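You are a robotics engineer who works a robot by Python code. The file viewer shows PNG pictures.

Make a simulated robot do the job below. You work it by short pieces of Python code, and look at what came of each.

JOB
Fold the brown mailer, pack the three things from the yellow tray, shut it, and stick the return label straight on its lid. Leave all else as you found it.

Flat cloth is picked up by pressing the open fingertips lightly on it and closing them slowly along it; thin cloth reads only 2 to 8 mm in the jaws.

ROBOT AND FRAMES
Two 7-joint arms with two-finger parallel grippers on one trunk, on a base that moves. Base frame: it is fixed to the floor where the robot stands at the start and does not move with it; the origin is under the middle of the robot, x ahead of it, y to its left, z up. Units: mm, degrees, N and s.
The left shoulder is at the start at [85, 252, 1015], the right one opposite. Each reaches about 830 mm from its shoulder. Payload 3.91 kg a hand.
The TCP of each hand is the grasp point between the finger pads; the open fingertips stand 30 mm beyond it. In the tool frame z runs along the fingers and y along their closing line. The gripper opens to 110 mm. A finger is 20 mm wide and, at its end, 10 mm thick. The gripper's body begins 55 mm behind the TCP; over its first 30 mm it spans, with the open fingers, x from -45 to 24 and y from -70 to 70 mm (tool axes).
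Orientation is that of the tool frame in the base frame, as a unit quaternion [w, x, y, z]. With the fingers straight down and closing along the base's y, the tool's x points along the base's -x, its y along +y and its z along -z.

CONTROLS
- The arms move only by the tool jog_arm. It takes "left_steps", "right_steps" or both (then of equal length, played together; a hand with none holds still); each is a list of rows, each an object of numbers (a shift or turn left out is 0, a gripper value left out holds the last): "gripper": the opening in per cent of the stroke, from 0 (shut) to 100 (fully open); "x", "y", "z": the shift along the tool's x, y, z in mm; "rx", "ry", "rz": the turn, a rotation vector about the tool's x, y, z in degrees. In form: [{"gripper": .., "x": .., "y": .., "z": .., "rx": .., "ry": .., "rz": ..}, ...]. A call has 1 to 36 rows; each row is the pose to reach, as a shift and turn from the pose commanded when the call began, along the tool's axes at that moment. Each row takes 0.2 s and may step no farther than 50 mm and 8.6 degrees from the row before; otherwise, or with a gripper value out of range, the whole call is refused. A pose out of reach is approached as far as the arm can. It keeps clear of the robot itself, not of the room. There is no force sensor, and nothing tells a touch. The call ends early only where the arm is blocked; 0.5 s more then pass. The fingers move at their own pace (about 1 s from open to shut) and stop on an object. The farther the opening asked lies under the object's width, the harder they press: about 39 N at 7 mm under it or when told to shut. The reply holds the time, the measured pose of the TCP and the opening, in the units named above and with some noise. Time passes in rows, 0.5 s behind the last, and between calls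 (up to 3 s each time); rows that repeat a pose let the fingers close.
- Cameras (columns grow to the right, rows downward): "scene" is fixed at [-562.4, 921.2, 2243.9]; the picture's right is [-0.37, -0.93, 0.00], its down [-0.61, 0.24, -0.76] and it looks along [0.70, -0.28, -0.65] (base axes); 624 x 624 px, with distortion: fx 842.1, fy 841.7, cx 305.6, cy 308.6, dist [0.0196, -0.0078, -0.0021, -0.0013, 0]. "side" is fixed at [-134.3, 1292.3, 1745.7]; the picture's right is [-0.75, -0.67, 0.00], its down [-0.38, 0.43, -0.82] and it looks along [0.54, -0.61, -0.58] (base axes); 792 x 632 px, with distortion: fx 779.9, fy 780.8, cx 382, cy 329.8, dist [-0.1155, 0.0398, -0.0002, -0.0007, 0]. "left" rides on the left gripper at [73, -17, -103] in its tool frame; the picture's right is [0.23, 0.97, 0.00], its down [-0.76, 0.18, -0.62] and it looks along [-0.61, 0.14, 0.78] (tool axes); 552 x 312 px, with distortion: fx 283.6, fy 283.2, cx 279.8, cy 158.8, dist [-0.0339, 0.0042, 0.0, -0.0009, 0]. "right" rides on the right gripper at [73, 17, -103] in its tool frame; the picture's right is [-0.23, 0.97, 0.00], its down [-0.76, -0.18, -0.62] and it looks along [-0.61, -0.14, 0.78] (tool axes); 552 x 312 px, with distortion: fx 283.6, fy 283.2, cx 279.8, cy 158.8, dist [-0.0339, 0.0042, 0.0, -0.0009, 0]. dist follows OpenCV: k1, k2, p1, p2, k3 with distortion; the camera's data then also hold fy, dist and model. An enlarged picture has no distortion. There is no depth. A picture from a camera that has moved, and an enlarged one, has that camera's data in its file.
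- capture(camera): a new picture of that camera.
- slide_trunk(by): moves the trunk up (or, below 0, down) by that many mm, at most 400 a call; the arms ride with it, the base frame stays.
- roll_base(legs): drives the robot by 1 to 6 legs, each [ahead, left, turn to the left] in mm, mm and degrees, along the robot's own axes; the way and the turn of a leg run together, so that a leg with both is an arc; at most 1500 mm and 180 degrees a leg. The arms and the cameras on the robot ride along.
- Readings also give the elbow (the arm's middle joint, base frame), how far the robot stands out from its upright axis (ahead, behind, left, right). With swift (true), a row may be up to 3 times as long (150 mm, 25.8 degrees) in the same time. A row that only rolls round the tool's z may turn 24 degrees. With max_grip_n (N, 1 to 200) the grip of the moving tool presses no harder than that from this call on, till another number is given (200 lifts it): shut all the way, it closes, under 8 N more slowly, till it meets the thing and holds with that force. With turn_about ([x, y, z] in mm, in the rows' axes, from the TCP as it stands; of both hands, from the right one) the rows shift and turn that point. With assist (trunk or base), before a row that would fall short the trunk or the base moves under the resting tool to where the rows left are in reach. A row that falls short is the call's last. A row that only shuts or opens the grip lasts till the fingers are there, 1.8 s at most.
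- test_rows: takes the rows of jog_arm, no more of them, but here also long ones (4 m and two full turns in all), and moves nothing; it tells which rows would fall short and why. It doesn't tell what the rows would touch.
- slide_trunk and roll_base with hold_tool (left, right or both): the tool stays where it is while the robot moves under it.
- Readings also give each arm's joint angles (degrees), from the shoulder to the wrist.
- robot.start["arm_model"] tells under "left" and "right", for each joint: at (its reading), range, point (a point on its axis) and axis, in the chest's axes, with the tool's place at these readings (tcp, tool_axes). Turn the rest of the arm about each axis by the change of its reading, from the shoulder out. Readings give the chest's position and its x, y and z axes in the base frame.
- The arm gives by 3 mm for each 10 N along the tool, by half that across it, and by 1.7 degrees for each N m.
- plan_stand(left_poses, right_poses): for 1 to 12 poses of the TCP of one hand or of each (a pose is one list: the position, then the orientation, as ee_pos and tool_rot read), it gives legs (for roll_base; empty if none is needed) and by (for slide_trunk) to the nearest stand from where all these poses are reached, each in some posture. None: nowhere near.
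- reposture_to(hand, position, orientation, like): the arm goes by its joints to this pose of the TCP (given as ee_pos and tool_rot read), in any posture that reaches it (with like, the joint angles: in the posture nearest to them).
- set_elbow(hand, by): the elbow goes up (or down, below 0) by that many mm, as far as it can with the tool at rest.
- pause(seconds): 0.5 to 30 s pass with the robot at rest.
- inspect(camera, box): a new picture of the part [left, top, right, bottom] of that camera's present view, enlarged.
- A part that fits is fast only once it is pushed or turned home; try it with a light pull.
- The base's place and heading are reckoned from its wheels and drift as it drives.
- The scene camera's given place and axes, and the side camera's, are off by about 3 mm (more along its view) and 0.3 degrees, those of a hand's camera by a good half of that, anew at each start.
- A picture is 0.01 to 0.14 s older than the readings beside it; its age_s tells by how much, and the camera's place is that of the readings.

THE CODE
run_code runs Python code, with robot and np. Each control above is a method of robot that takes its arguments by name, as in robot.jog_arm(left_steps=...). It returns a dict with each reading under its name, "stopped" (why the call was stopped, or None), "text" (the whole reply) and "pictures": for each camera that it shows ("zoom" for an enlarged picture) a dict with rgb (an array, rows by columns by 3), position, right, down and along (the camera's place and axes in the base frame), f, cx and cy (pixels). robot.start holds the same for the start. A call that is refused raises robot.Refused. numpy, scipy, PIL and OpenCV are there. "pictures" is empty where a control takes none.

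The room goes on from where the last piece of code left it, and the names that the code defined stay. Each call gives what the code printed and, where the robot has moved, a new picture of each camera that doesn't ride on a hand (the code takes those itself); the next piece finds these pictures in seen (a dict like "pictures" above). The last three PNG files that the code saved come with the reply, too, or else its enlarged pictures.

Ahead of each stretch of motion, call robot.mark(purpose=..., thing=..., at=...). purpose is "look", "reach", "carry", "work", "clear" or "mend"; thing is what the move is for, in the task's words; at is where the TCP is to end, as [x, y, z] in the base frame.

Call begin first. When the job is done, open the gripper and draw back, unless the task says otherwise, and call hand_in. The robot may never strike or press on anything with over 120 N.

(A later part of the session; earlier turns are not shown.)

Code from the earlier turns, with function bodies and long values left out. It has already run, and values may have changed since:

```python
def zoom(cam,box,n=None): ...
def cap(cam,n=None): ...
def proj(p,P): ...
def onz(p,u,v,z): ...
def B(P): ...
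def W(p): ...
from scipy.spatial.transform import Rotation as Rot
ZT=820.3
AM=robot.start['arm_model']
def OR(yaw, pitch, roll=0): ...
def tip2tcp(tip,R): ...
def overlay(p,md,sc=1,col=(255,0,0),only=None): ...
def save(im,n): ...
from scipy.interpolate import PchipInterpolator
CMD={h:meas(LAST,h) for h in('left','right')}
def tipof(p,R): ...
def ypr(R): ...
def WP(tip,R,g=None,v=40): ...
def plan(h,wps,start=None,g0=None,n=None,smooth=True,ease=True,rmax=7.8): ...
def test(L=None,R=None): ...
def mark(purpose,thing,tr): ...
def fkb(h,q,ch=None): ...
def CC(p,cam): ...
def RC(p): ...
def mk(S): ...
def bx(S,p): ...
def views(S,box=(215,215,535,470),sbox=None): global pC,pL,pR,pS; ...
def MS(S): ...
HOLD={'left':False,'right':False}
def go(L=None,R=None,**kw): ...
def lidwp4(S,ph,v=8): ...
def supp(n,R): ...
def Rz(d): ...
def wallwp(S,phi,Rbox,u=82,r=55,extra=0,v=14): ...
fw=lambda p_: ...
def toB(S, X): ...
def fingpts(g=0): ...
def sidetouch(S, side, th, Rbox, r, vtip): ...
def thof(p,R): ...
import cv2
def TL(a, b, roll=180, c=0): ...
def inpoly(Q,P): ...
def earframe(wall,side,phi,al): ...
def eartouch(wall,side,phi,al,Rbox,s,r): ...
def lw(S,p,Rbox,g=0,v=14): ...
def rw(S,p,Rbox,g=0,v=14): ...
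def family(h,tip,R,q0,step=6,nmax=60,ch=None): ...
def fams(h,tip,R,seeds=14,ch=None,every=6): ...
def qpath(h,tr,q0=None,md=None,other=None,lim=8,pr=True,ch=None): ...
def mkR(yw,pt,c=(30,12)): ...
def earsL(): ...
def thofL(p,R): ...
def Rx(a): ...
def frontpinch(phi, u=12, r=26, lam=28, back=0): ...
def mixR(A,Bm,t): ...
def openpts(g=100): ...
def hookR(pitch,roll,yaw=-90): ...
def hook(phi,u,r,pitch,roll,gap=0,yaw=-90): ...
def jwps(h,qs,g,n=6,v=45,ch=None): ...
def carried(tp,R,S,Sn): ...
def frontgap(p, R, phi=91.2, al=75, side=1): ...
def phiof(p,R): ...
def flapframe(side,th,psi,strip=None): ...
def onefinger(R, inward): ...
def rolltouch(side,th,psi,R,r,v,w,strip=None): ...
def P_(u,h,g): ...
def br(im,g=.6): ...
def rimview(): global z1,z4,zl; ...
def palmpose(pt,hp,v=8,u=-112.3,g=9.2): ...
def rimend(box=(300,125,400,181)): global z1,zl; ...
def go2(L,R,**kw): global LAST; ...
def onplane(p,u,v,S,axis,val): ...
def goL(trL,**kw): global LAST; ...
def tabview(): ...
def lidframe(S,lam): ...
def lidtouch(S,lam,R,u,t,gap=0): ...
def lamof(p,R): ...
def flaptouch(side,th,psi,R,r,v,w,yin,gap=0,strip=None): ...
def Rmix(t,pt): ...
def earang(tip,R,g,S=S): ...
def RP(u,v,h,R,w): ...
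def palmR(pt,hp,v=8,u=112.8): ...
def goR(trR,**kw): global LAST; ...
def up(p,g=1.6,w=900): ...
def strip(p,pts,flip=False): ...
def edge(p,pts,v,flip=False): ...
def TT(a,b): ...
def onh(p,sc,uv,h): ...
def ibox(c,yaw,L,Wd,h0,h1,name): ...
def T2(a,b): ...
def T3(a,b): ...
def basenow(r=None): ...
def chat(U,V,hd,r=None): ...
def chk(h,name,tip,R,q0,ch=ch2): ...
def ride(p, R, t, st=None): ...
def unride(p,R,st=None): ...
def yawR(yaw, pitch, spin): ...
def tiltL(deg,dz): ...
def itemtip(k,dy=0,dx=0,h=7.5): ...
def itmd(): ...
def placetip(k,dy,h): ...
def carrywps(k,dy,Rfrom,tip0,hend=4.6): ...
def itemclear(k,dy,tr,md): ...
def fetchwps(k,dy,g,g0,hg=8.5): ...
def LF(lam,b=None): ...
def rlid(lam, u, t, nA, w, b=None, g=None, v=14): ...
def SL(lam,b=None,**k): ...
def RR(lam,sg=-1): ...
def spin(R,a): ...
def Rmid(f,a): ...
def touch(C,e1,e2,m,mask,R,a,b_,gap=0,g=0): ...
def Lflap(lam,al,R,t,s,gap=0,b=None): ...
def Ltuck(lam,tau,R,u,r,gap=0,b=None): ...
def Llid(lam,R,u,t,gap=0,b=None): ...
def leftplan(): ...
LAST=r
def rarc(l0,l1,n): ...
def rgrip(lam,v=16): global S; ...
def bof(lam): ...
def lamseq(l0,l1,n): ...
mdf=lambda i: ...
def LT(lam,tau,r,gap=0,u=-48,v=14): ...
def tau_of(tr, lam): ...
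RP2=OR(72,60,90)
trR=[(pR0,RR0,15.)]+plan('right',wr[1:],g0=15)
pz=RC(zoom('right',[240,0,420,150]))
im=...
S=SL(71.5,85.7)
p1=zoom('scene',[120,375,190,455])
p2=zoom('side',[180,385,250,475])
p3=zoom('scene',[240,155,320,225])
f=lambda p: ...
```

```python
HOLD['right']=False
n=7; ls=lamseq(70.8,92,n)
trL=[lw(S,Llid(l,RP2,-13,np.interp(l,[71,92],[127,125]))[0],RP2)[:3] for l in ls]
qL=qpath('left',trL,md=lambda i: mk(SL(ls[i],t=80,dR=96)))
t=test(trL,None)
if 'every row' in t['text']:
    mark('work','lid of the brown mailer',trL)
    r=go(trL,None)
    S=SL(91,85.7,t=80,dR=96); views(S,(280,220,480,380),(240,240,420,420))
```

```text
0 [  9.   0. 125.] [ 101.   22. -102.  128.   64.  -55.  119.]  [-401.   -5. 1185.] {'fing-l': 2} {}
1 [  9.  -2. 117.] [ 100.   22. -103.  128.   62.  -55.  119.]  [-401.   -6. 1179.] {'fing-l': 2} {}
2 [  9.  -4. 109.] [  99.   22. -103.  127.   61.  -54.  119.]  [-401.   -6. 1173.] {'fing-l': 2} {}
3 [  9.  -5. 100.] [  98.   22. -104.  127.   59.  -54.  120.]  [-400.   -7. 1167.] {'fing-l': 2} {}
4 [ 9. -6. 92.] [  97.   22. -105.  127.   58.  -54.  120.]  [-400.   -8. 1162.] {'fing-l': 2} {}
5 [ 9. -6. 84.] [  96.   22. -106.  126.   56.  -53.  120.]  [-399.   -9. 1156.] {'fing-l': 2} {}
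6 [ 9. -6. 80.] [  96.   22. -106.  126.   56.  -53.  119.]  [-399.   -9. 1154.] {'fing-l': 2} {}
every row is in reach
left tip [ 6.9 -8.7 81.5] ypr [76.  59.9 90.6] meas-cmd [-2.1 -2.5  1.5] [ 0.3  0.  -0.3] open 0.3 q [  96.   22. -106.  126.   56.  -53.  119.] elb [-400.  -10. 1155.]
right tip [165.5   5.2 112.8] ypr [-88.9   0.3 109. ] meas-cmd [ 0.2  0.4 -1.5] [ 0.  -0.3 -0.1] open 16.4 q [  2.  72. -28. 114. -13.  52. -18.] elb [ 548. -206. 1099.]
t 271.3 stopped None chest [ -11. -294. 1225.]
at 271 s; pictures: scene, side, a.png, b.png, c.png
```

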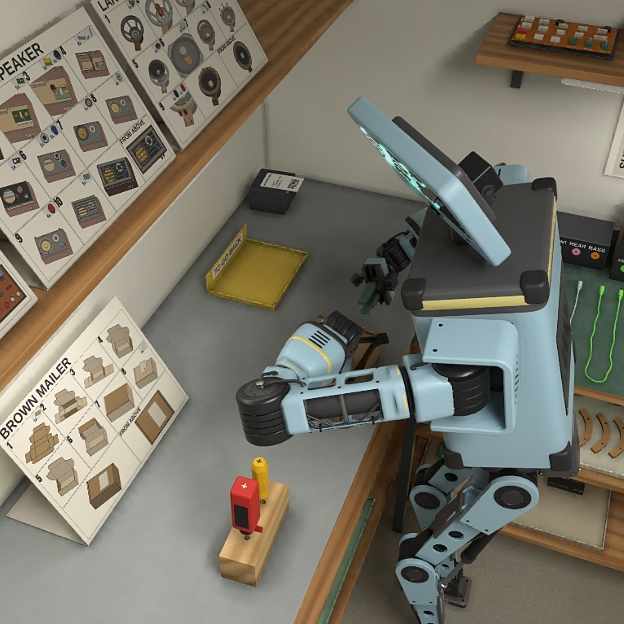

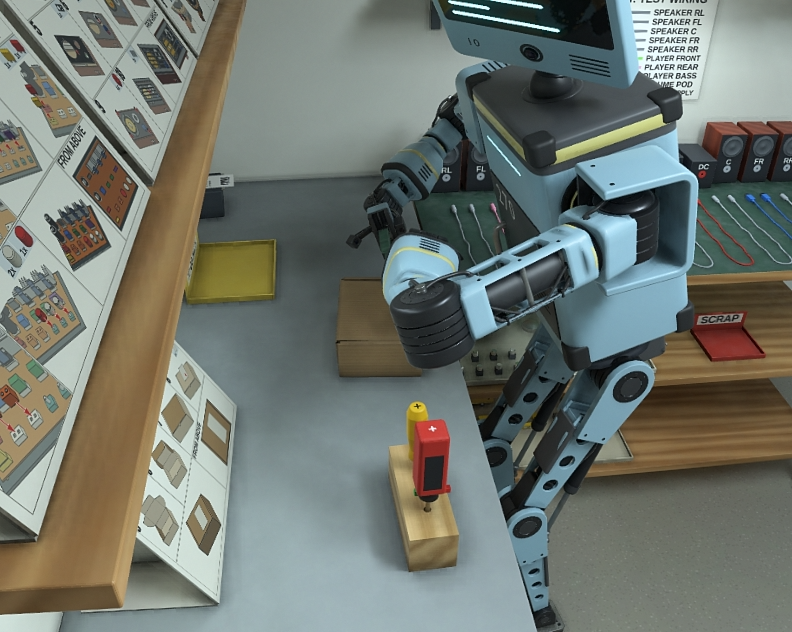

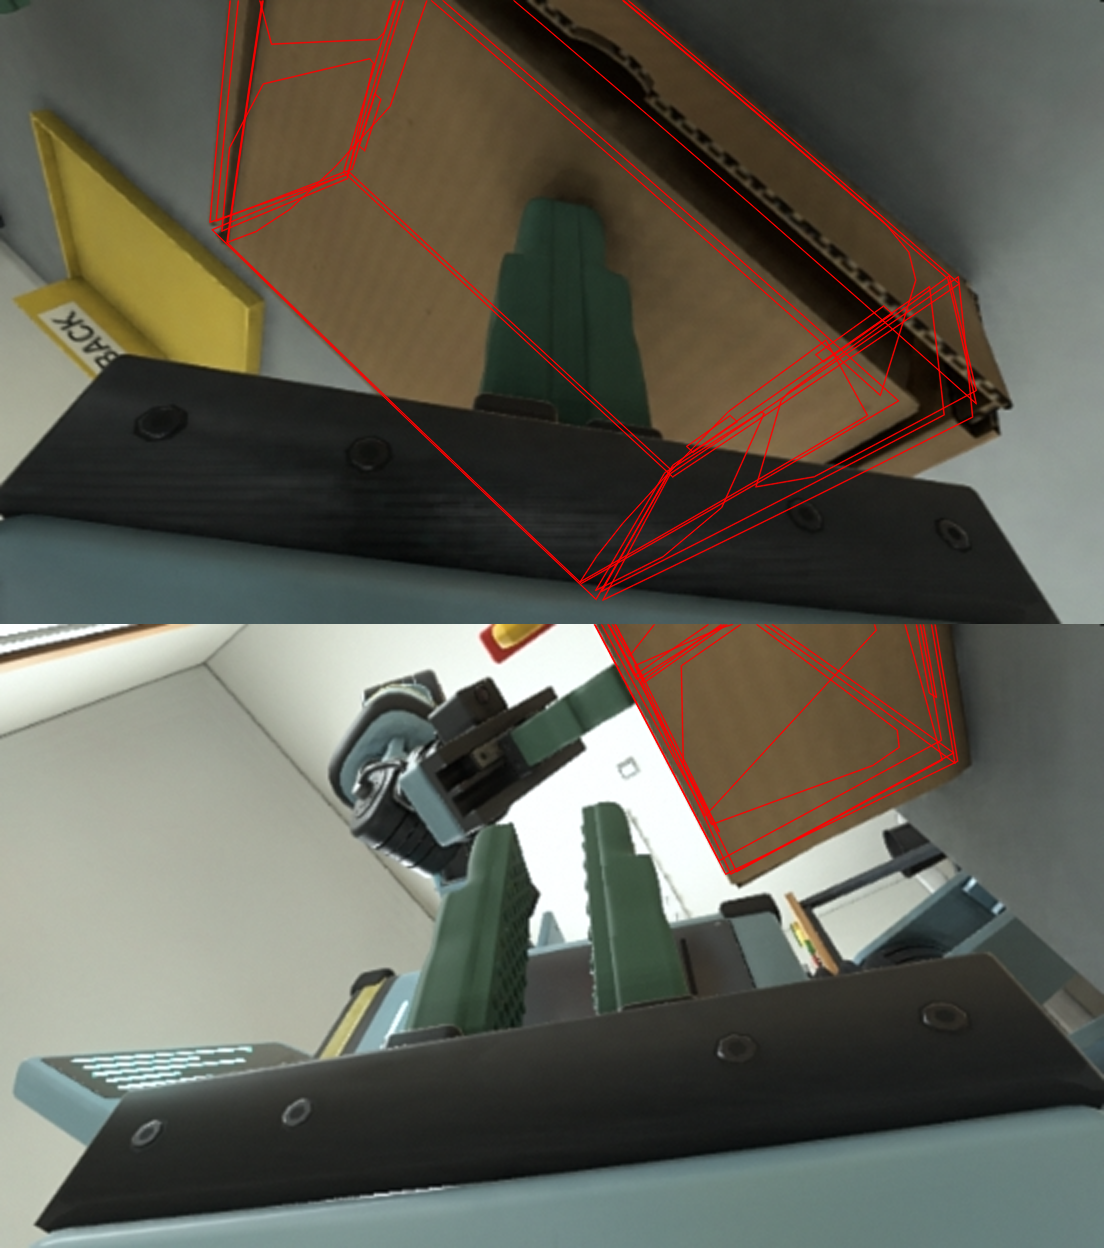

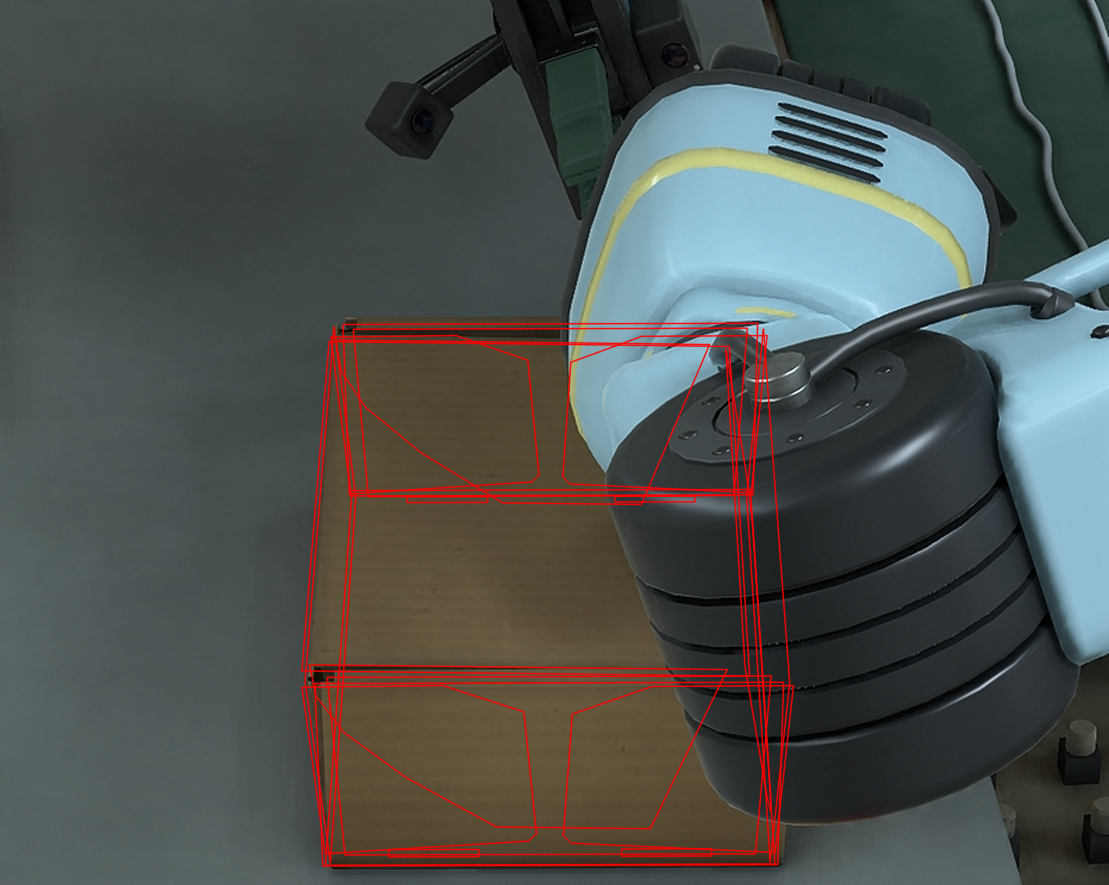

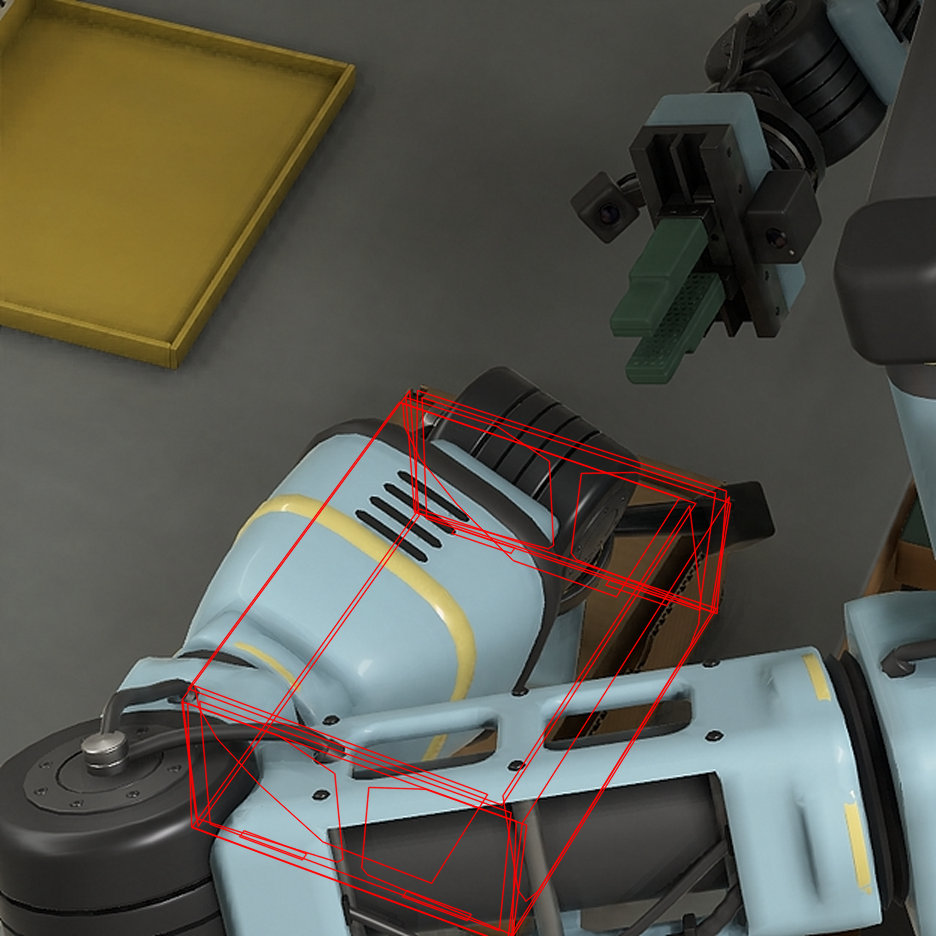

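```python
Lc=np.array([670.45,373.0,75.]); la=np.array([-np.sin(np.radians(6.2)),np.cos(np.radians(6.2)),0]); lr=np.array([la[1],-la[0],0])
RG=OR(22,8,-90); tg=Lc+16.3*la+3*lr; tpre=tg-55*RG[:,2]
t0=tipof(*CMD['right']); y0,p0_,r0=ypr(CMD['right'][1]); print(t0,y0,p0_,r0,tg,tpre)
def pathR(r1,N,mid=(400,170,150),pm=22):
    w=np.ones(N); w[0]=w[-1]=.5; s=np.cumsum(w)/w.sum()
    f=PchipInterpolator([0,.12,.5,.85,1],np.array([t0,t0+[50,8,14],mid,tpre-[38,52,-22],tpre]))
    out=[]
    for x in s:
        R=OR(y0+(22-y0)*min(1,x/.95),np.interp(x,[0,.3,.7,1],[p0_,pm,pm,8]),r0+(r1-r0)*min(1,x/.95)); out.append((tip2tcp(f(x),R),R,np.interp(x,[0,1],[15,26])))
    return out
for r1 in (270,-90,90):
    tr=pathR(r1,16); print('roll to',r1,'maxrot',max(np.degrees(np.linalg.norm(Rot.from_matrix(a[1]@b[1].T).as_rotvec())) for a,b in zip(tr[1:],tr[:-1])).round(1))
    qq=qpath('right',tr,md=mk(S),lim=20)
```

```text
[165.36   4.81 114.37] -89.00000000000001 -1.1131941385122309e-14 109.0 [671.67 389.53  75.  ] [651.27 339.03  82.65]
roll to 270 maxrot 16.5
0 [179.   6. 119.] [ -5.  77. -24. 116.  -6.  48. -19.]  [ 556. -207. 1129.] {} {}
1 [207.  11. 127.] [-20.  94. -20. 121.  23.  45. -33.]  [ 562. -168. 1215.] {} {}
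2 [236.  21. 132.] [-14. 106. -34. 124.  44.  48. -38.]  [ 550. -141. 1273.] {} {}
3 [267.  43. 138.] [-10. 113. -40. 126.  57.  48. -31.]  [ 539. -132. 1309.] {} {}
4 [298.  74. 142.] [ -8. 118. -41. 126.  67.  47. -20.]  [ 527. -125. 1337.] {} {}
5 [331. 108. 146.] [ -8. 119. -41. 122.  74.  48.  -8.]  [ 525. -125. 1340.] {} {}
6 [365. 141. 149.] [ -8. 118. -40. 119.  81.  47.   5.]  [ 526. -125. 1339.] {} {}
7 [400. 170. 150.] [ -7. 117. -39. 115.  88.  45.  17.]  [ 528. -127. 1335.] {} {}
8 [440. 194. 147.] [ -7. 116. -38. 111.  94.  43.  28.]  [ 533. -131. 1326.] {} {}
9 [486. 216. 140.] [ -7. 112. -35. 105.  99.  40.  39.]  [ 540. -136. 1309.] {} {}
10 [533. 238. 129.] [ -8. 107. -31.  98. 104.  34.  48.]  [ 549. -143. 1284.] {} {}
11 [575. 259. 118.] [ -9.  96. -21.  91. 109.  28.  51.]  [ 561. -163. 1231.] {} {}
12 [607. 281. 107.] [  0.  80. -13.  83. 119.  18.  38.]  [ 559. -191. 1148.] {} {}
13 [629. 304.  98.] [ 14.  71. -19.  77. 131.  19.  30.]  [ 542. -179. 1099.] {} {}
14 [645. 327.  88.] [ 23.  61. -18.  68. 130.  20.  31.]  [ 516. -157. 1056.] {} {}
15 [651. 339.  83.] [ 27.  56. -15.  62. 118.  15.  36.]  [ 499. -145. 1036.] {} {}
roll to -90 maxrot 16.1
0 [179.   6. 119.] [ -7.  76. -21. 116.  -8.  48. -29.]  [ 555. -212. 1124.] {} {}
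1 [207.  11. 127.] [-46.  83.  14. 121.   4.  42. -53.]  [ 567. -218. 1177.] {} {}
2 [236.  21. 132.] [-56.  72.  31. 124. -10.  37. -51.]  [ 565. -279. 1168.] {} {}
3 [267.  43. 138.] [-60.  67.  40. 126. -18.  31. -53.]  [ 562. -303. 1172.] {} {}
4 [298.  74. 142.] [-64.  67.  48. 126. -25.  25. -53.]  [ 562. -305. 1180.] {} {}
5 [331. 108. 146.] [-59.  67.  47. 122. -28.  22. -60.]  [ 561. -305. 1171.] {} {}
6 [365. 141. 149.] [-54.  67.  45. 119. -32.  18. -67.]  [ 561. -297. 1164.] {} {}
7 [400. 170. 150.] [-51.  68.  44. 115. -36.  13. -73.]  [ 562. -289. 1160.] {} {}
8 [440. 194. 147.] [-48.  69.  42. 111. -41.   9. -79.]  [ 563. -281. 1157.] {} {}
9 [486. 216. 140.] [-44.  71.  38. 105. -46.   5. -85.]  [ 563. -268. 1154.] {} {}
10 [533. 238. 129.] [-38.  74.  31.  98. -51.   0. -91.]  [ 564. -248. 1153.] {} {}
11 [575. 259. 118.] [-21.  74.  16.  91. -58.  -5. -96.]  [ 559. -231. 1133.] {} {}
12 [607. 281. 107.] [  -3.   77.   -7.   83.  -59.  -15. -104.]  [ 557. -199. 1133.] {} {}
13 [629. 304.  98.] [  16.   73.  -24.   77.  -50.  -21. -127.]  [ 544. -175. 1108.] {} {}
14 [645. 327.  88.] [  28.   66.  -29.   68.  -51.  -24. -140.]  [ 524. -150. 1076.] {} {}
15 [651. 339.  83.] [  30.   61.  -27.   62.  -61.  -21. -135.]  [ 511. -139. 1059.] {} {}
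roll to 90 maxrot 9.2
0 [179.   6. 119.] [ -6.  77. -23. 116.  -7.  48. -24.]  [ 556. -209. 1127.] {} {}
1 [207.  11. 127.] [-26.  96. -16. 121.  26.  46. -54.]  [ 560. -160. 1220.] {} {}
2 [236.  21. 132.] [-14. 106. -34. 124.  44.  48. -69.]  [ 550. -141. 1273.] {} {}
3 [267.  43. 138.] [ -8. 112. -41. 126.  55.  47. -74.]  [ 542. -139. 1306.] {} {}
4 [298.  74. 142.] [ -3. 116. -44. 126.  64.  44. -75.]  [ 534. -140. 1330.] {} {}
5 [331. 108. 146.] [ -1. 115. -44. 122.  70.  43. -75.]  [ 536. -146. 1331.] {} {}
6 [365. 141. 149.] [  1. 114. -44. 119.  77.  41. -75.]  [ 539. -150. 1327.] {} {}
7 [400. 170. 150.] [  3. 113. -43. 115.  83.  39. -77.]  [ 543. -155. 1320.] {} {}
8 [440. 194. 147.] [  4. 111. -42. 111.  90.  36. -80.]  [ 547. -159. 1310.] {} {}
9 [486. 216. 140.] [  4. 107. -41. 105.  96.  33. -82.]  [ 552. -161. 1292.] {} {}
10 [533. 238. 129.] [  3. 103. -37.  98. 102.  29. -87.]  [ 558. -165. 1267.] {} {}
11 [575. 259. 118.] [  4.  94. -31.  91. 108.  26. -96.]  [ 563. -173. 1221.] {} {}
12 [607. 281. 107.] [   9.   83.  -26.   83.  118.   22. -114.]  [ 560. -181. 1164.] {} {}
13 [629. 304.  98.] [  19.   74.  -29.   77.  129.   23. -133.]  [ 546. -171. 1116.] {} {}
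14 [645. 327.  88.] [  28.   66.  -30.   68.  129.   24. -140.]  [ 525. -149. 1078.] {} {}
15 [651. 339.  83.] [  31.   62.  -29.   62.  119.   21. -135.]  [ 512. -138. 1061.] {} {}
at 271 s; pictures: none, as the robot has not moved
```

```python
print(basenow(), AM['right']['rg'].T, [ (k,LAST[k]) for k in LAST if 'stands' in k or 'ahead' in k or 'out' in k])
qa=qpath('right',pathR(-90,30),pr=False); qb=qpath('right',pathR(270,30),pr=False)
def seg(t0,R0,t1,R1,n,g=0): return [(tip2tcp(t0+(t1-t0)*s,mixR(R0,R1,s)),mixR(R0,R1,s),g) for s in np.arange(1,n+1)/n]
tl=tg+[0,-8,70]; Rl=OR(22,14,-90)
ts=bx(S,np.array([21,-57.5+16.3,92.])); Rs=OR(32.4,12,-90)
for st in [(-34,-520,-7.3),(-64,-520,-7.3),(-100,-500,-7.3),(-30,-480,-7.3),(-60,-480,5)]:
    ch=chat(*st); print('stand',st)
    for nm,q in(('a',qa),('b',qb)):
        q=qpath('right',seg(tpre,RG,tg,RG,3)+seg(tg,RG,tl,Rl,3),q0=q,pr=False)
        t1,R1=ride(tl,Rl,1,st); tr=seg(t1,R1,ts+[0,0,40],Rs,20)+seg(ts+[0,0,40],Rs,ts,Rs,2)
        q2=qpath('right',tr,q0=q,pr=False,ch=ch); tc,Rn,pts=fkb('right',q2,ch)
        c,Rc=ch; loc=lambda P:((P-c)@Rc).round()
        print('  ',nm,q2.round(),'elbow',pts[3].round(),'wrist',pts[5].round(),'chest frame',loc(pts[3]),loc(pts[5]),np.round(tc))
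```

```text
(np.float64(-6.663832139815475), np.float64(-307.8009786960363), -7.399999999999999) [[ -66.  -23. -147.    2. -164. -115. -172.]
 [ 170.  147.  147.  144.  164.  115.  172.]] [("left joints allow a turn about the tool's z of", [240.0, -110.0]), ('stands out', [417.0, 280.0, 418.0, 640.0])]
stand (-34, -520, -7.3)
   a [  58.   14.  -82.   98.  -33. -115. -172.] elbow [ 233. -227.  976.] wrist [ -73. -190.  958.] chest frame [ 303. -305. -170.] [ 381.   -6. -165.] [ 16. -27. 917.]
   b [ 15. -21. -25.  98. -90. -65. 158.] elbow [  78. -455.  912.] wrist [ -72. -189.  958.] chest frame [ 124. -122. -290.] [ 381.   -6. -166.] [ 27. -32. 919.]
stand (-64, -520, -7.3)
   a [  58.   19.  -81.  102.  -33. -115. -172.] elbow [ 233. -230.  978.] wrist [ -73. -190.  958.] chest frame [ 296. -334. -170.] [ 377.  -36. -166.] [ 18. -28. 918.]
   b [ 12. -21. -21. 102. -89. -60. 156.] elbow [  53. -467.  910.] wrist [ -72. -189.  958.] chest frame [ 111. -125. -295.] [ 377.  -36. -167.] [ 27. -32. 919.]
stand (-100, -500, -7.3)
   a [  54.   25.  -81.  110.  -35. -115. -172.] elbow [ 233. -226.  975.] wrist [ -73. -190.  958.] chest frame [ 277. -368. -179.] [ 354.  -69. -173.] [ 16. -26. 917.]
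   b [  6. -21. -17. 110. -87. -54. 153.] elbow [  23. -479.  911.] wrist [ -72. -189.  958.] chest frame [  80. -127. -304.] [ 354.  -69. -174.] [ 27. -32. 919.]
stand (-30, -480, -7.3)
   a [  53.   13.  -81.  103.  -40. -115. -172.] elbow [ 235. -209.  957.] wrist [ -73. -191.  960.] chest frame [ 288. -300. -194.] [ 342.    4. -175.] [  4. -22. 918.]
   b [  8. -21. -29. 102. -93. -66. 159.] elbow [  86. -450.  912.] wrist [ -72. -189.  958.] chest frame [  89. -121. -300.] [ 343.    3. -177.] [ 27. -32. 919.]
stand (-60, -480, 5)
   a [  61.    9.  -91.   98.  -31. -115. -172.] elbow [ 232. -235.  983.] wrist [ -73. -189.  958.] chest frame [ 313. -272. -160.] [ 338.   35. -178.] [ 22. -29. 918.]
   b [ 10. -21. -34.  98. -89. -61. 157.] elbow [  59. -465.  913.] wrist [ -72. -189.  958.] chest frame [  99. -119. -296.] [ 338.   35. -178.] [ 27. -32. 919.]
at 271 s; pictures: none, as the robot has not moved
```

```python
for st in [(-150,-480,25),(-120,-500,20),(-170,-450,30),(-100,-520,10)]:
    ch=chat(*st); print('stand',st)
    for roll in(-90,90):
        print(' roll',roll); F=fams('right',ts,OR(32.4,12,roll),ch=ch,every=8)
print('--- from behind')
for py in(24,32):
  for roll in(90,-90):
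    print('pick yaw',py,'roll',roll); F=fams('right',bx(S,np.array([20,57.5-15,92.])),OR(py+10.4-180,12,roll),every=8)
```

```text
stand (-150, -480, 25)
 roll -90
 family
    [ 12. -22. -34.  95. -79. -44. 147.] [ -38. -493.  917.]
    [ 31.  -4. -56.  95. -61. -70. 158.] [  88. -447.  903.]
    [ 47.   4. -74.  95. -46. -86. 170.] [ 160. -392.  936.]
 family
    [  70.    5.  -99.   95.  -24. -100. -170.] [ 203. -315. 1016.]
    [  91.   -3. -122.   95.    2. -105. -146.] [ 187. -253. 1113.]
    [ 108.  -18. -142.   95.   28.  -98. -122.] [ 113. -222. 1203.]
    [ 110.  -20. -145.   95.   32.  -97. -119.] [ 100. -221. 1212.]
 family
    [ 12. -23. -33.  95. 101.  44. -33.] [ -39. -493.  917.]
    [ 30.  -4. -55.  95. 119.  70. -22.] [  87. -448.  903.]
    [ 53.   5. -80.  95. 139.  90.  -5.] [ 176. -372.  953.]
    [  75.    4. -105.   95.  162.  103.   16.] [ 205. -297. 1040.]
    [  75.    4. -105.   95.  162.  103.   16.] [ 205. -297. 1040.]
 roll 90
 family
    [ 12. -22. -34.  95. 101.  44. 147.] [ -37. -493.  917.]
    [ 31.  -4. -56.  95. 119.  70. 158.] [  89. -447.  903.]
    [ 47.   4. -74.  95. 134.  86. 170.] [ 160. -391.  936.]
 family
    [ 13. -21. -35.  95. -77. -46. -32.] [ -28. -492.  913.]
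    [ 32.  -3. -57.  95. -60. -72. -21.] [  97. -442.  905.]
    [ 55.   5. -82.  95. -39. -92.  -4.] [ 181. -366.  959.]
    [  77.    4. -107.   95.  -16. -103.   18.] [ 205. -292. 1048.]
    [  97.   -7. -129.   95.   11. -104.   42.] [ 168. -239. 1145.]
    [ 111.  -22. -146.   95.   34.  -96.   63.] [  90. -221. 1218.]
stand (-120, -500, 20)
 roll -90
 family
    [ 15. -23. -34.  91. -82. -50. 152.] [  -4. -488.  919.]
    [ 33.  -5. -56.  91. -62. -75. 161.] [ 112. -432.  908.]
    [ 46.   1. -71.  91. -48. -88. 170.] [ 167. -383.  935.]
 family
    [  68.    4.  -96.   91.  -25. -102. -171.] [ 208. -306. 1010.]
    [  89.   -3. -119.   91.    2. -107. -147.] [ 193. -248. 1104.]
    [ 106.  -17. -140.   91.   30. -100. -124.] [ 125. -221. 1193.]
    [ 110.  -21. -145.   91.   37.  -97. -119.] [ 101. -221. 1212.]
 family
    [ 16. -21. -35.  91.  99.  52. -28.] [   5. -485.  915.]
    [ 35.  -4. -58.  91. 120.  77. -18.] [ 120. -426.  910.]
    [ 57.   4. -83.  91. 142.  96.  -2.] [ 193. -347.  966.]
    [  73.    3. -101.   91.  161.  104.   14.] [ 210. -292. 1030.]
 roll 90
 family
    [ 15. -23. -34.  91.  98.  50. 152.] [  -3. -488.  918.]
    [ 33.  -5. -56.  91. 118.  75. 161.] [ 113. -431.  909.]
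    [ 47.   2. -72.  91. 132.  88. 170.] [ 168. -382.  935.]
 family
    [ 15. -23. -34.  91. -82. -50. -28.] [  -4. -488.  918.]
    [ 33.  -5. -56.  91. -62. -75. -19.] [ 112. -432.  908.]
    [ 55.   4. -81.  91. -40. -95.  -3.] [ 190. -352.  960.]
    [  77.    2. -105.   91.  -14. -106.   18.] [ 209. -280. 1046.]
    [  96.   -7. -127.   91.   13. -106.   42.] [ 173. -232. 1140.]
    [ 110.  -22. -145.   91.   37.  -97.   62.] [  99. -221. 1213.]
stand (-170, -450, 30)
 roll -90
 family
    [  8. -22. -35.  99. -76. -39. 142.] [ -70. -495.  917.]
    [ 27.  -3. -56.  99. -61. -66. 155.] [  65. -459.  896.]
    [ 50.   6. -80.  99. -43. -87. 172.] [ 164. -387.  943.]
    [ 50.   6. -80.  99. -43. -87. 172.] [ 164. -387.  943.]
 family
    [  68.    6. -100.   99.  -27.  -99. -172.] [ 200. -325. 1010.]
    [  90.   -2. -122.   99.   -2. -105. -147.] [ 188. -256. 1109.]
    [ 108.  -18. -142.   99.   24. -100. -122.] [ 116. -216. 1201.]
    [ 111.  -23. -146.   99.   30.  -97. -116.] [  89. -212. 1220.]
 family
    [  8. -21. -35.  99. 105.  40. -38.] [ -64. -495.  914.]
    [ 28.  -2. -57.  99. 120.  67. -24.] [  69. -457.  897.]
    [ 51.   7. -81.  99. 138.  88.  -7.] [ 167. -383.  946.]
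    [  74.    5. -106.   99.  160.  101.   14.] [ 203. -305. 1035.]
    [  77.    4. -109.   99.  163.  102.   17.] [ 203. -296. 1047.]
 roll 90
 family
    [  8. -22. -35.  99. 104.  40. 142.] [ -68. -495.  916.]
    [ 27.  -3. -56.  99. 119.  66. 155.] [  66. -458.  897.]
    [ 47.   6. -77.  99. 135.  85. 170.] [ 156. -396.  935.]
 family
    [  9. -21. -36.  99. -75. -41. -38.] [ -62. -495.  914.]
    [ 28.  -2. -57.  99. -60. -67. -24.] [  71. -456.  897.]
    [ 51.   7. -82.  99. -42. -88.  -7.] [ 168. -382.  947.]
    [  75.    5. -106.   99.  -20. -102.   15.] [ 203. -304. 1036.]
    [  95.   -6. -128.   99.    5. -105.   40.] [ 174. -242. 1136.]
    [ 110.  -21. -144.   99.   28.  -98.   62.] [ 100. -214. 1213.]
stand (-100, -520, 10)
 roll -90
 family
    [ 16. -22. -28.  93. -84. -54. 154.] [  19. -481.  917.]
    [ 32.  -3. -51.  93. -64. -79. 162.] [ 130. -416.  906.]
    [ 45.   5. -66.  93. -50. -93. 170.] [ 181. -363.  931.]
 family
    [  67.    9.  -93.   93.  -25. -108. -170.] [ 218. -280. 1008.]
    [  87.    4. -116.   93.    3. -112. -147.] [ 201. -223. 1098.]
    [ 104.   -9. -138.   93.   31. -105. -124.] [ 136. -198. 1185.]
    [ 110.  -16. -145.   93.   41. -100. -116.] [ 100. -200. 1214.]
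 family
    [ 17. -21. -29.  93.  96.  55. -26.] [  23. -480.  915.]
    [ 33.  -2. -52.  93. 117.  80. -18.] [ 134. -413.  907.]
    [ 54.   8. -77.  93. 140. 100.  -2.] [ 203. -328.  958.]
    [ 73.   8. -99.  93. 162. 110.  16.] [ 218. -264. 1029.]
 roll 90
 family
    [ 16. -22. -29.  93.  96.  54. 154.] [  21. -481.  916.]
    [ 33.  -3. -51.  93. 117.  80. 162.] [ 132. -415.  906.]
    [ 45.   5. -67.  93. 130.  93. 171.] [ 182. -362.  932.]
 family
    [ 16. -22. -29.  93. -84. -54. -26.] [  20. -481.  916.]
    [ 33.  -3. -51.  93. -63. -80. -18.] [ 132. -415.  906.]
    [ 53.   8. -76.  93. -41. -99.  -3.] [ 202. -330.  956.]
    [  75.    8. -101.   93.  -15. -110.   18.] [ 218. -257. 1038.]
    [  94.    0. -124.   93.   13. -111.   41.] [ 184. -210. 1128.]
    [ 109.  -15. -145.   93.   40. -100.   63.] [ 104. -200. 1211.]
    [ 109.  -15. -145.   93.   40. -100.   63.] [ 104. -200. 1211.]
 family
    [  97.   -2. -128.   93. -162.  110. -134.] [ 172. -205. 1145.]
    [ 110.  -17. -146.   93. -138.   99. -115.] [  97. -201. 1216.]
--- from behind
pick yaw 24 roll 90
 family
    [ 104.   21. -143.   68.    8.   88.  -51.] [ 295.   85. 1184.]
    [  90.   30. -111.   68.  -17.   89.  -33.] [ 343.   60. 1124.]
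    [ 72.  32. -77.  68. -40.  97. -18.] [ 353.   25. 1056.]
    [ 56.  23. -44.  68. -62. 111.  -7.] [321. -13. 991.]
    [ 54.  22. -39.  68. -65. 113.  -6.] [314. -18. 984.]
pick yaw 24 roll -90
 family
    [  89.   31. -110.   68.  162.  -90.  -32.] [ 345.   58. 1121.]
    [ 71.  31. -76.  68. 139. -98. -18.] [ 352.   23. 1053.]
    [  55.   23.  -42.   68.  117. -112.   -6.] [319. -15. 988.]
    [  54.   21.  -38.   68.  114. -114.   -5.] [311. -20. 981.]
pick yaw 32 roll 90
 family
    [ 107.   24. -146.   75.   14.   81.  -52.] [ 316.   81. 1196.]
    [  92.   35. -115.   75.  -12.   81.  -34.] [ 368.   53. 1136.]
    [ 73.  37. -82.  75. -34.  87. -18.] [ 382.   17. 1067.]
    [ 55.  30. -48.  75. -56. 100.  -6.] [358. -23. 998.]
    [ 46.  19. -25.  75. -73. 114.   1.] [309. -51. 955.]
pick yaw 32 roll -90
 family
    [ 107.  -19.  146.   75. -106. -115.  -86.] [ 101.   62. 1197.]
    [ 107.  -19.  146.   75. -106. -115.  -86.] [ 101.   62. 1197.]
 family
    [  89.   36. -109.   75.  164.  -81.  -31.] [ 374.   46. 1123.]
    [ 69.  37. -75.  75. 141. -89. -16.] [ 381.    9. 1053.]
    [  52.   28.  -42.   75.  120. -103.   -4.] [347. -31. 985.]
    [  46.   20.  -26.   75.  108. -113.    1.] [313. -50. 957.]
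at 271 s; pictures: none, as the robot has not moved
```

```python
PY=25.
RG=OR(PY,8,90); tg=Lc+16.0*la+3*lr; tpre=tg-50*RG[:,2]
R0=CMD['right'][1]; w0=t0-220*R0[:,2]; w1=tpre-220*RG[:,2]
def pathR2(N,hb=18,pm=12):
    w=np.ones(N); w[0]=w[-1]=.5; s=np.cumsum(w)/w.sum(); out=[]
    for x in s:
        R=OR(y0+(PY-y0)*x,np.interp(x,[0,.4,1],[p0_,pm,8]),r0+(90-r0)*x)
        wr=w0+(w1-w0)*x+np.array([22,-26,0])*np.sin(np.pi*x)+[0,0,(hb+25)*np.sin(np.pi*x)]
        out.append((tip2tcp(wr+220*R[:,2],R),R,np.interp(x,[0,1],[15,26])))
    return out
trR=pathR2(17)
print(max(np.degrees(np.linalg.norm(Rot.from_matrix(a[1]@b[1].T).as_rotvec())) for a,b in zip(trR[1:],trR[:-1])),max(np.linalg.norm(a[0]-b[0]) for a,b in zip(trR[1:],trR[:-1])))
qq=qpath('right',trR,md=mk(S),lim=25)
q2=qpath('right',seg(tpre,RG,tg,RG,3),q0=qq,md=mk(S),lim=25)
tl0=tipof(*CMD['left'])
trL=plan('left',[WP(tl0+[-2,0,16],CMD['left'][1],0,5)])
test(trL,trR+seg(tpre,RG,tg,RG,3,26))
```

```text
7.425041419727497 37.423877652118755
0 [174.  20. 115.] [  0.  72. -26. 113. -11.  50. -19.]  [ 548. -208. 1103.] {} {}
1 [193.  52. 116.] [ -3.  74. -21. 112.  -6.  46. -23.]  [ 552. -210. 1113.] {} {}
2 [215.  82. 116.] [ -7.  75. -16. 111.  -1.  42. -26.]  [ 555. -212. 1122.] {} {}
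3 [241. 112. 116.] [-10.  76. -11. 110.   4.  37. -28.]  [ 557. -214. 1128.] {} {}
4 [269. 141. 115.] [-13.  76.  -7. 108.   8.  33. -30.]  [ 558. -217. 1131.] {} {}
5 [299. 168. 112.] [-15.  75.  -3. 106.  10.  28. -31.]  [ 558. -220. 1130.] {} {}
6 [331. 194. 109.] [-14.  74.  -1. 104.  12.  24. -31.]  [ 557. -222. 1125.] {} {}
7 [363. 219. 112.] [-12.  72.   1. 102.  13.  20. -31.]  [ 553. -226. 1113.] {} {}
8 [397. 242. 114.] [ -9.  69.   1.  98.  13.  16. -32.]  [ 548. -226. 1100.] {} {}
9 [431. 264. 114.] [ -5.  66.   1.  95.  13.  12. -33.]  [ 541. -224. 1084.] {} {}
10 [465. 284. 112.] [ -1.  63.   1.  91.  13.   8. -35.]  [ 533. -219. 1066.] {} {}
11 [500. 301. 109.] [  4.  59.   1.  87.  11.   4. -37.]  [ 522. -212. 1048.] {} {}
12 [535. 316. 104.] [  9.  55.   2.  82.  10.   0. -39.]  [ 508. -201. 1029.] {} {}
13 [569. 327.  99.] [ 14.  51.   4.  77.   7.  -3. -42.]  [ 491. -187. 1010.] {} {}
14 [603. 336.  92.] [ 20.  46.   7.  71.   3.  -5. -45.]  [ 471. -169.  993.] {} {}
15 [635. 342.  85.] [ 26.  41.  12.  65.  -3.  -6. -49.]  [ 448. -147.  979.] {} {}
16 [651. 344.  82.] [ 29.  38.  15.  62.  -7.  -7. -51.]  [ 435. -133.  974.] {'body-bench': 24} {}
0 [658. 359.  80.] [ 34.  39.  13.  55.  -7.  -4. -52.]  [ 434. -112.  983.] {'body-bench': 22} {}
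1 [665. 374.  77.] [ 39.  39.  10.  47.  -7.  -0. -52.]  [432. -90. 996.] {'body-bench': 20} {}
2 [672. 389.  75.] [ 46.  39.   7.  37.  -8.   4. -53.]  [ 429.  -63. 1013.] {'body-bench': 18} {}
every row is in reach
at 271 s; pictures: scene, side
```

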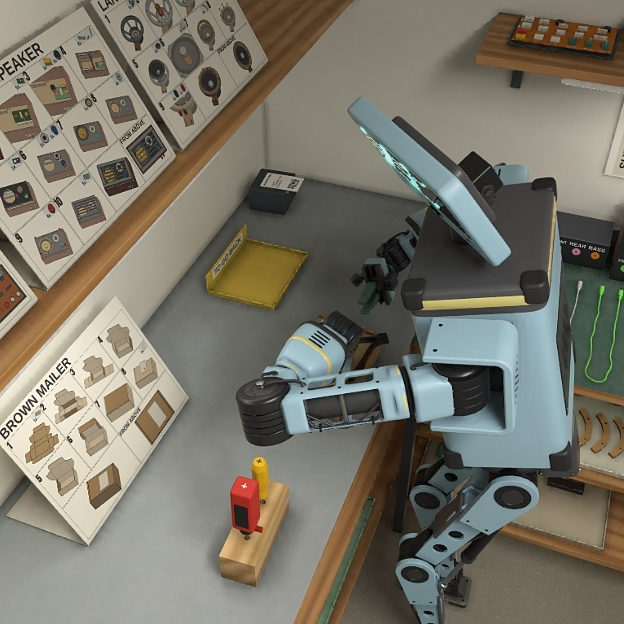

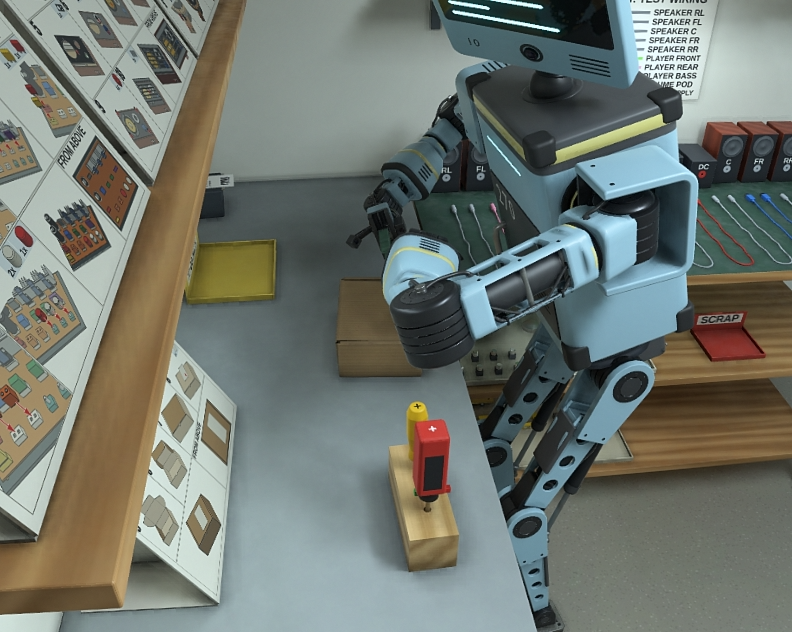

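```python
ps=CC(seen['side'],'side')
for uv in[(428,192),(462,191),(497,190)]: print(B(onz(ps,*uv,ZT)).round())
Rl=OR(PY,14,90); tl=tg+[-2,-3,60]
Rs=OR(PY+10.4-180,12,90); ts=bx(S,np.array([18-3,57.5-16,92.]))
def pathC(N,ta,Ra,tb,Rb,bow=(0,0,0),pm=14):
    w=np.ones(N); w[0]=w[-1]=.5; s=np.cumsum(w)/w.sum(); out=[]; ya,pa,ra=ypr(Ra); yb,pb,rb_=ypr(Rb); wa=ta-220*Ra[:,2]; wb=tb-220*Rb[:,2]
    for x in s:
        R=OR(ya+(yb-ya)*x,np.interp(x,[0,.5,1],[pa,pm,pb]),ra+(rb_-ra)*x); wr=wa+(wb-wa)*x+np.array(bow)*np.sin(np.pi*x)
        out.append((tip2tcp(wr+220*R[:,2],R),R,0))
    return out
q3=qpath('right',seg(tg,RG,tl,Rl,3),q0=q2,pr=False)
trc=pathC(24,tl,Rl,ts+[0,0,50],Rs,bow=(0,-70,0))
q4=qpath('right',trc+seg(ts+[0,0,50],Rs,ts,Rs,2),q0=q3,md=mk(S),lim=20)
```

```text
[ 713. -149.  820.]
[ 713. -244.  820.]
[ 713. -342.  820.]
0 [648. 388. 135.] [ 39.  54. -11.  60.  10. -14. -44.]  [ 488. -106. 1047.] {} {}
1 [604. 389. 135.] [ 36.  57. -15.  66.  14. -12. -44.]  [ 499. -118. 1054.] {} {}
2 [559. 388. 135.] [ 34.  60. -19.  71.  18.  -9. -44.]  [ 509. -127. 1063.] {} {}
3 [514. 383. 135.] [ 33.  63. -23.  76.  20.  -6. -43.]  [ 516. -132. 1074.] {} {}
4 [469. 375. 135.] [ 34.  66. -29.  81.  22.  -2. -43.]  [ 523. -134. 1085.] {} {}
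5 [424. 364. 135.] [ 37.  68. -35.  84.  23.   1. -43.]  [ 528. -133. 1097.] {} {}
6 [380. 351. 135.] [ 41.  70. -43.  88.  23.   5. -42.]  [ 531. -129. 1109.] {} {}
7 [337. 336. 135.] [ 47.  72. -52.  91.  21.   9. -40.]  [ 532. -123. 1119.] {} {}
8 [297. 319. 135.] [ 53.  72. -61.  93.  17.  12. -36.]  [ 531. -116. 1126.] {} {}
9 [258. 300. 135.] [ 59.  72. -68.  95.  12.  16. -33.]  [ 529. -107. 1131.] {} {}
10 [222. 280. 135.] [ 64.  71. -74.  96.   6.  19. -29.]  [ 526.  -98. 1134.] {} {}
11 [189. 259. 135.] [ 68.  70. -79.  97.   1.  23. -26.]  [ 521.  -88. 1135.] {} {}
12 [159. 238. 135.] [ 72.  68. -82.  98.  -3.  27. -23.]  [ 515.  -77. 1135.] {} {}
13 [132. 216. 136.] [ 74.  66. -85.  98.  -7.  31. -21.]  [ 507.  -66. 1134.] {} {}
14 [108. 195. 137.] [ 77.  63. -88.  98. -10.  36. -19.]  [ 498.  -54. 1132.] {} {}
15 [ 88. 175. 137.] [ 78.  61. -89.  97. -13.  41. -18.]  [ 488.  -41. 1131.] {} {}
16 [ 71. 155. 138.] [ 80.  58. -91.  96. -15.  47. -17.]  [ 477.  -29. 1129.] {} {}
17 [ 58. 137. 139.] [ 82.  55. -92.  94. -17.  52. -17.]  [ 464.  -16. 1127.] {} {}
18 [ 49. 121. 139.] [ 83.  52. -93.  92. -19.  58. -17.]  [ 450.   -3. 1125.] {} {}
19 [ 42. 106. 140.] [ 84.  48. -94.  89. -20.  65. -17.]  [ 435.    9. 1124.] {} {}
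20 [ 39.  94. 140.] [ 85.  45. -95.  86. -21.  71. -18.]  [ 418.   21. 1123.] {} {}
21 [ 39.  85. 141.] [ 86.  41. -95.  82. -22.  78. -19.]  [ 400.   33. 1122.] {} {}
22 [ 41.  78. 142.] [ 87.  38. -96.  78. -23.  86. -20.]  [ 381.   43. 1122.] {} {}
23 [ 43.  75. 142.] [ 87.  36. -97.  76. -24.  89. -21.]  [ 370.   48. 1122.] {} {}
24 [ 43.  75. 117.] [ 85.  34. -97.  73. -25.  90. -24.]  [ 362.   47. 1110.] {} {}
25 [43. 75. 92.] [ 83.  32. -98.  69. -26.  90. -26.]  [ 352.   46. 1097.] {'fing-b': 6, 'fing-l': 5} {}
at 271 s; pictures: none, as the robot has not moved
```

```python
mark('reach','return label',trR)
r=go(trL,trR)
def labelpoly(c=None,a=None):
    c=Lc if c is None else c; a=la if a is None else a; rr=np.array([a[1],-a[0],0]); 
    return np.array([c-38*rr,c+38*rr,c+38*rr+115*a,c-38*rr+115*a])+[0,0,ZT]
pR=RC(cap('right')); pL=cap('left'); pC=CC(zoom('scene',[235,150,345,260]),'scene')
save(np.vstack([overlay(pL,mk(S),2),overlay(pR,{'lab':labelpoly()},2)]),'a.png'); save(overlay(pC,{'lab':labelpoly()},1.5),'c.png')
pS=CC(zoom('side',[310,260,450,385]),'side'); save(overlay(pS,mk(S),1.4,only=['l']),'b.png')
```

```text
left tip [ 5.6 -6.4 94.6] ypr [76.5 59.9 90.1] meas-cmd [-1.3 -0.1 -1.4] [ 0.1 -0.  -0.3] open 0.3 q [  98.   23. -105.  127.   58.  -54.  119.] elb [-401.   -8. 1164.]
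right tip [653.9 341.5  82.8] ypr [25.1  7.8 90.2] meas-cmd [ 3.1 -2.8  0.8] [ 0.3  0.  -0.1] open 28.3 q [ 28.  38.  15.  62.  -7.  -6. -51.] elb [ 435. -134.  973.]
t 275.3 stopped None chest [  -9. -293. 1227.]
at 275 s; pictures: scene, side, a.png, c.png, b.png
```

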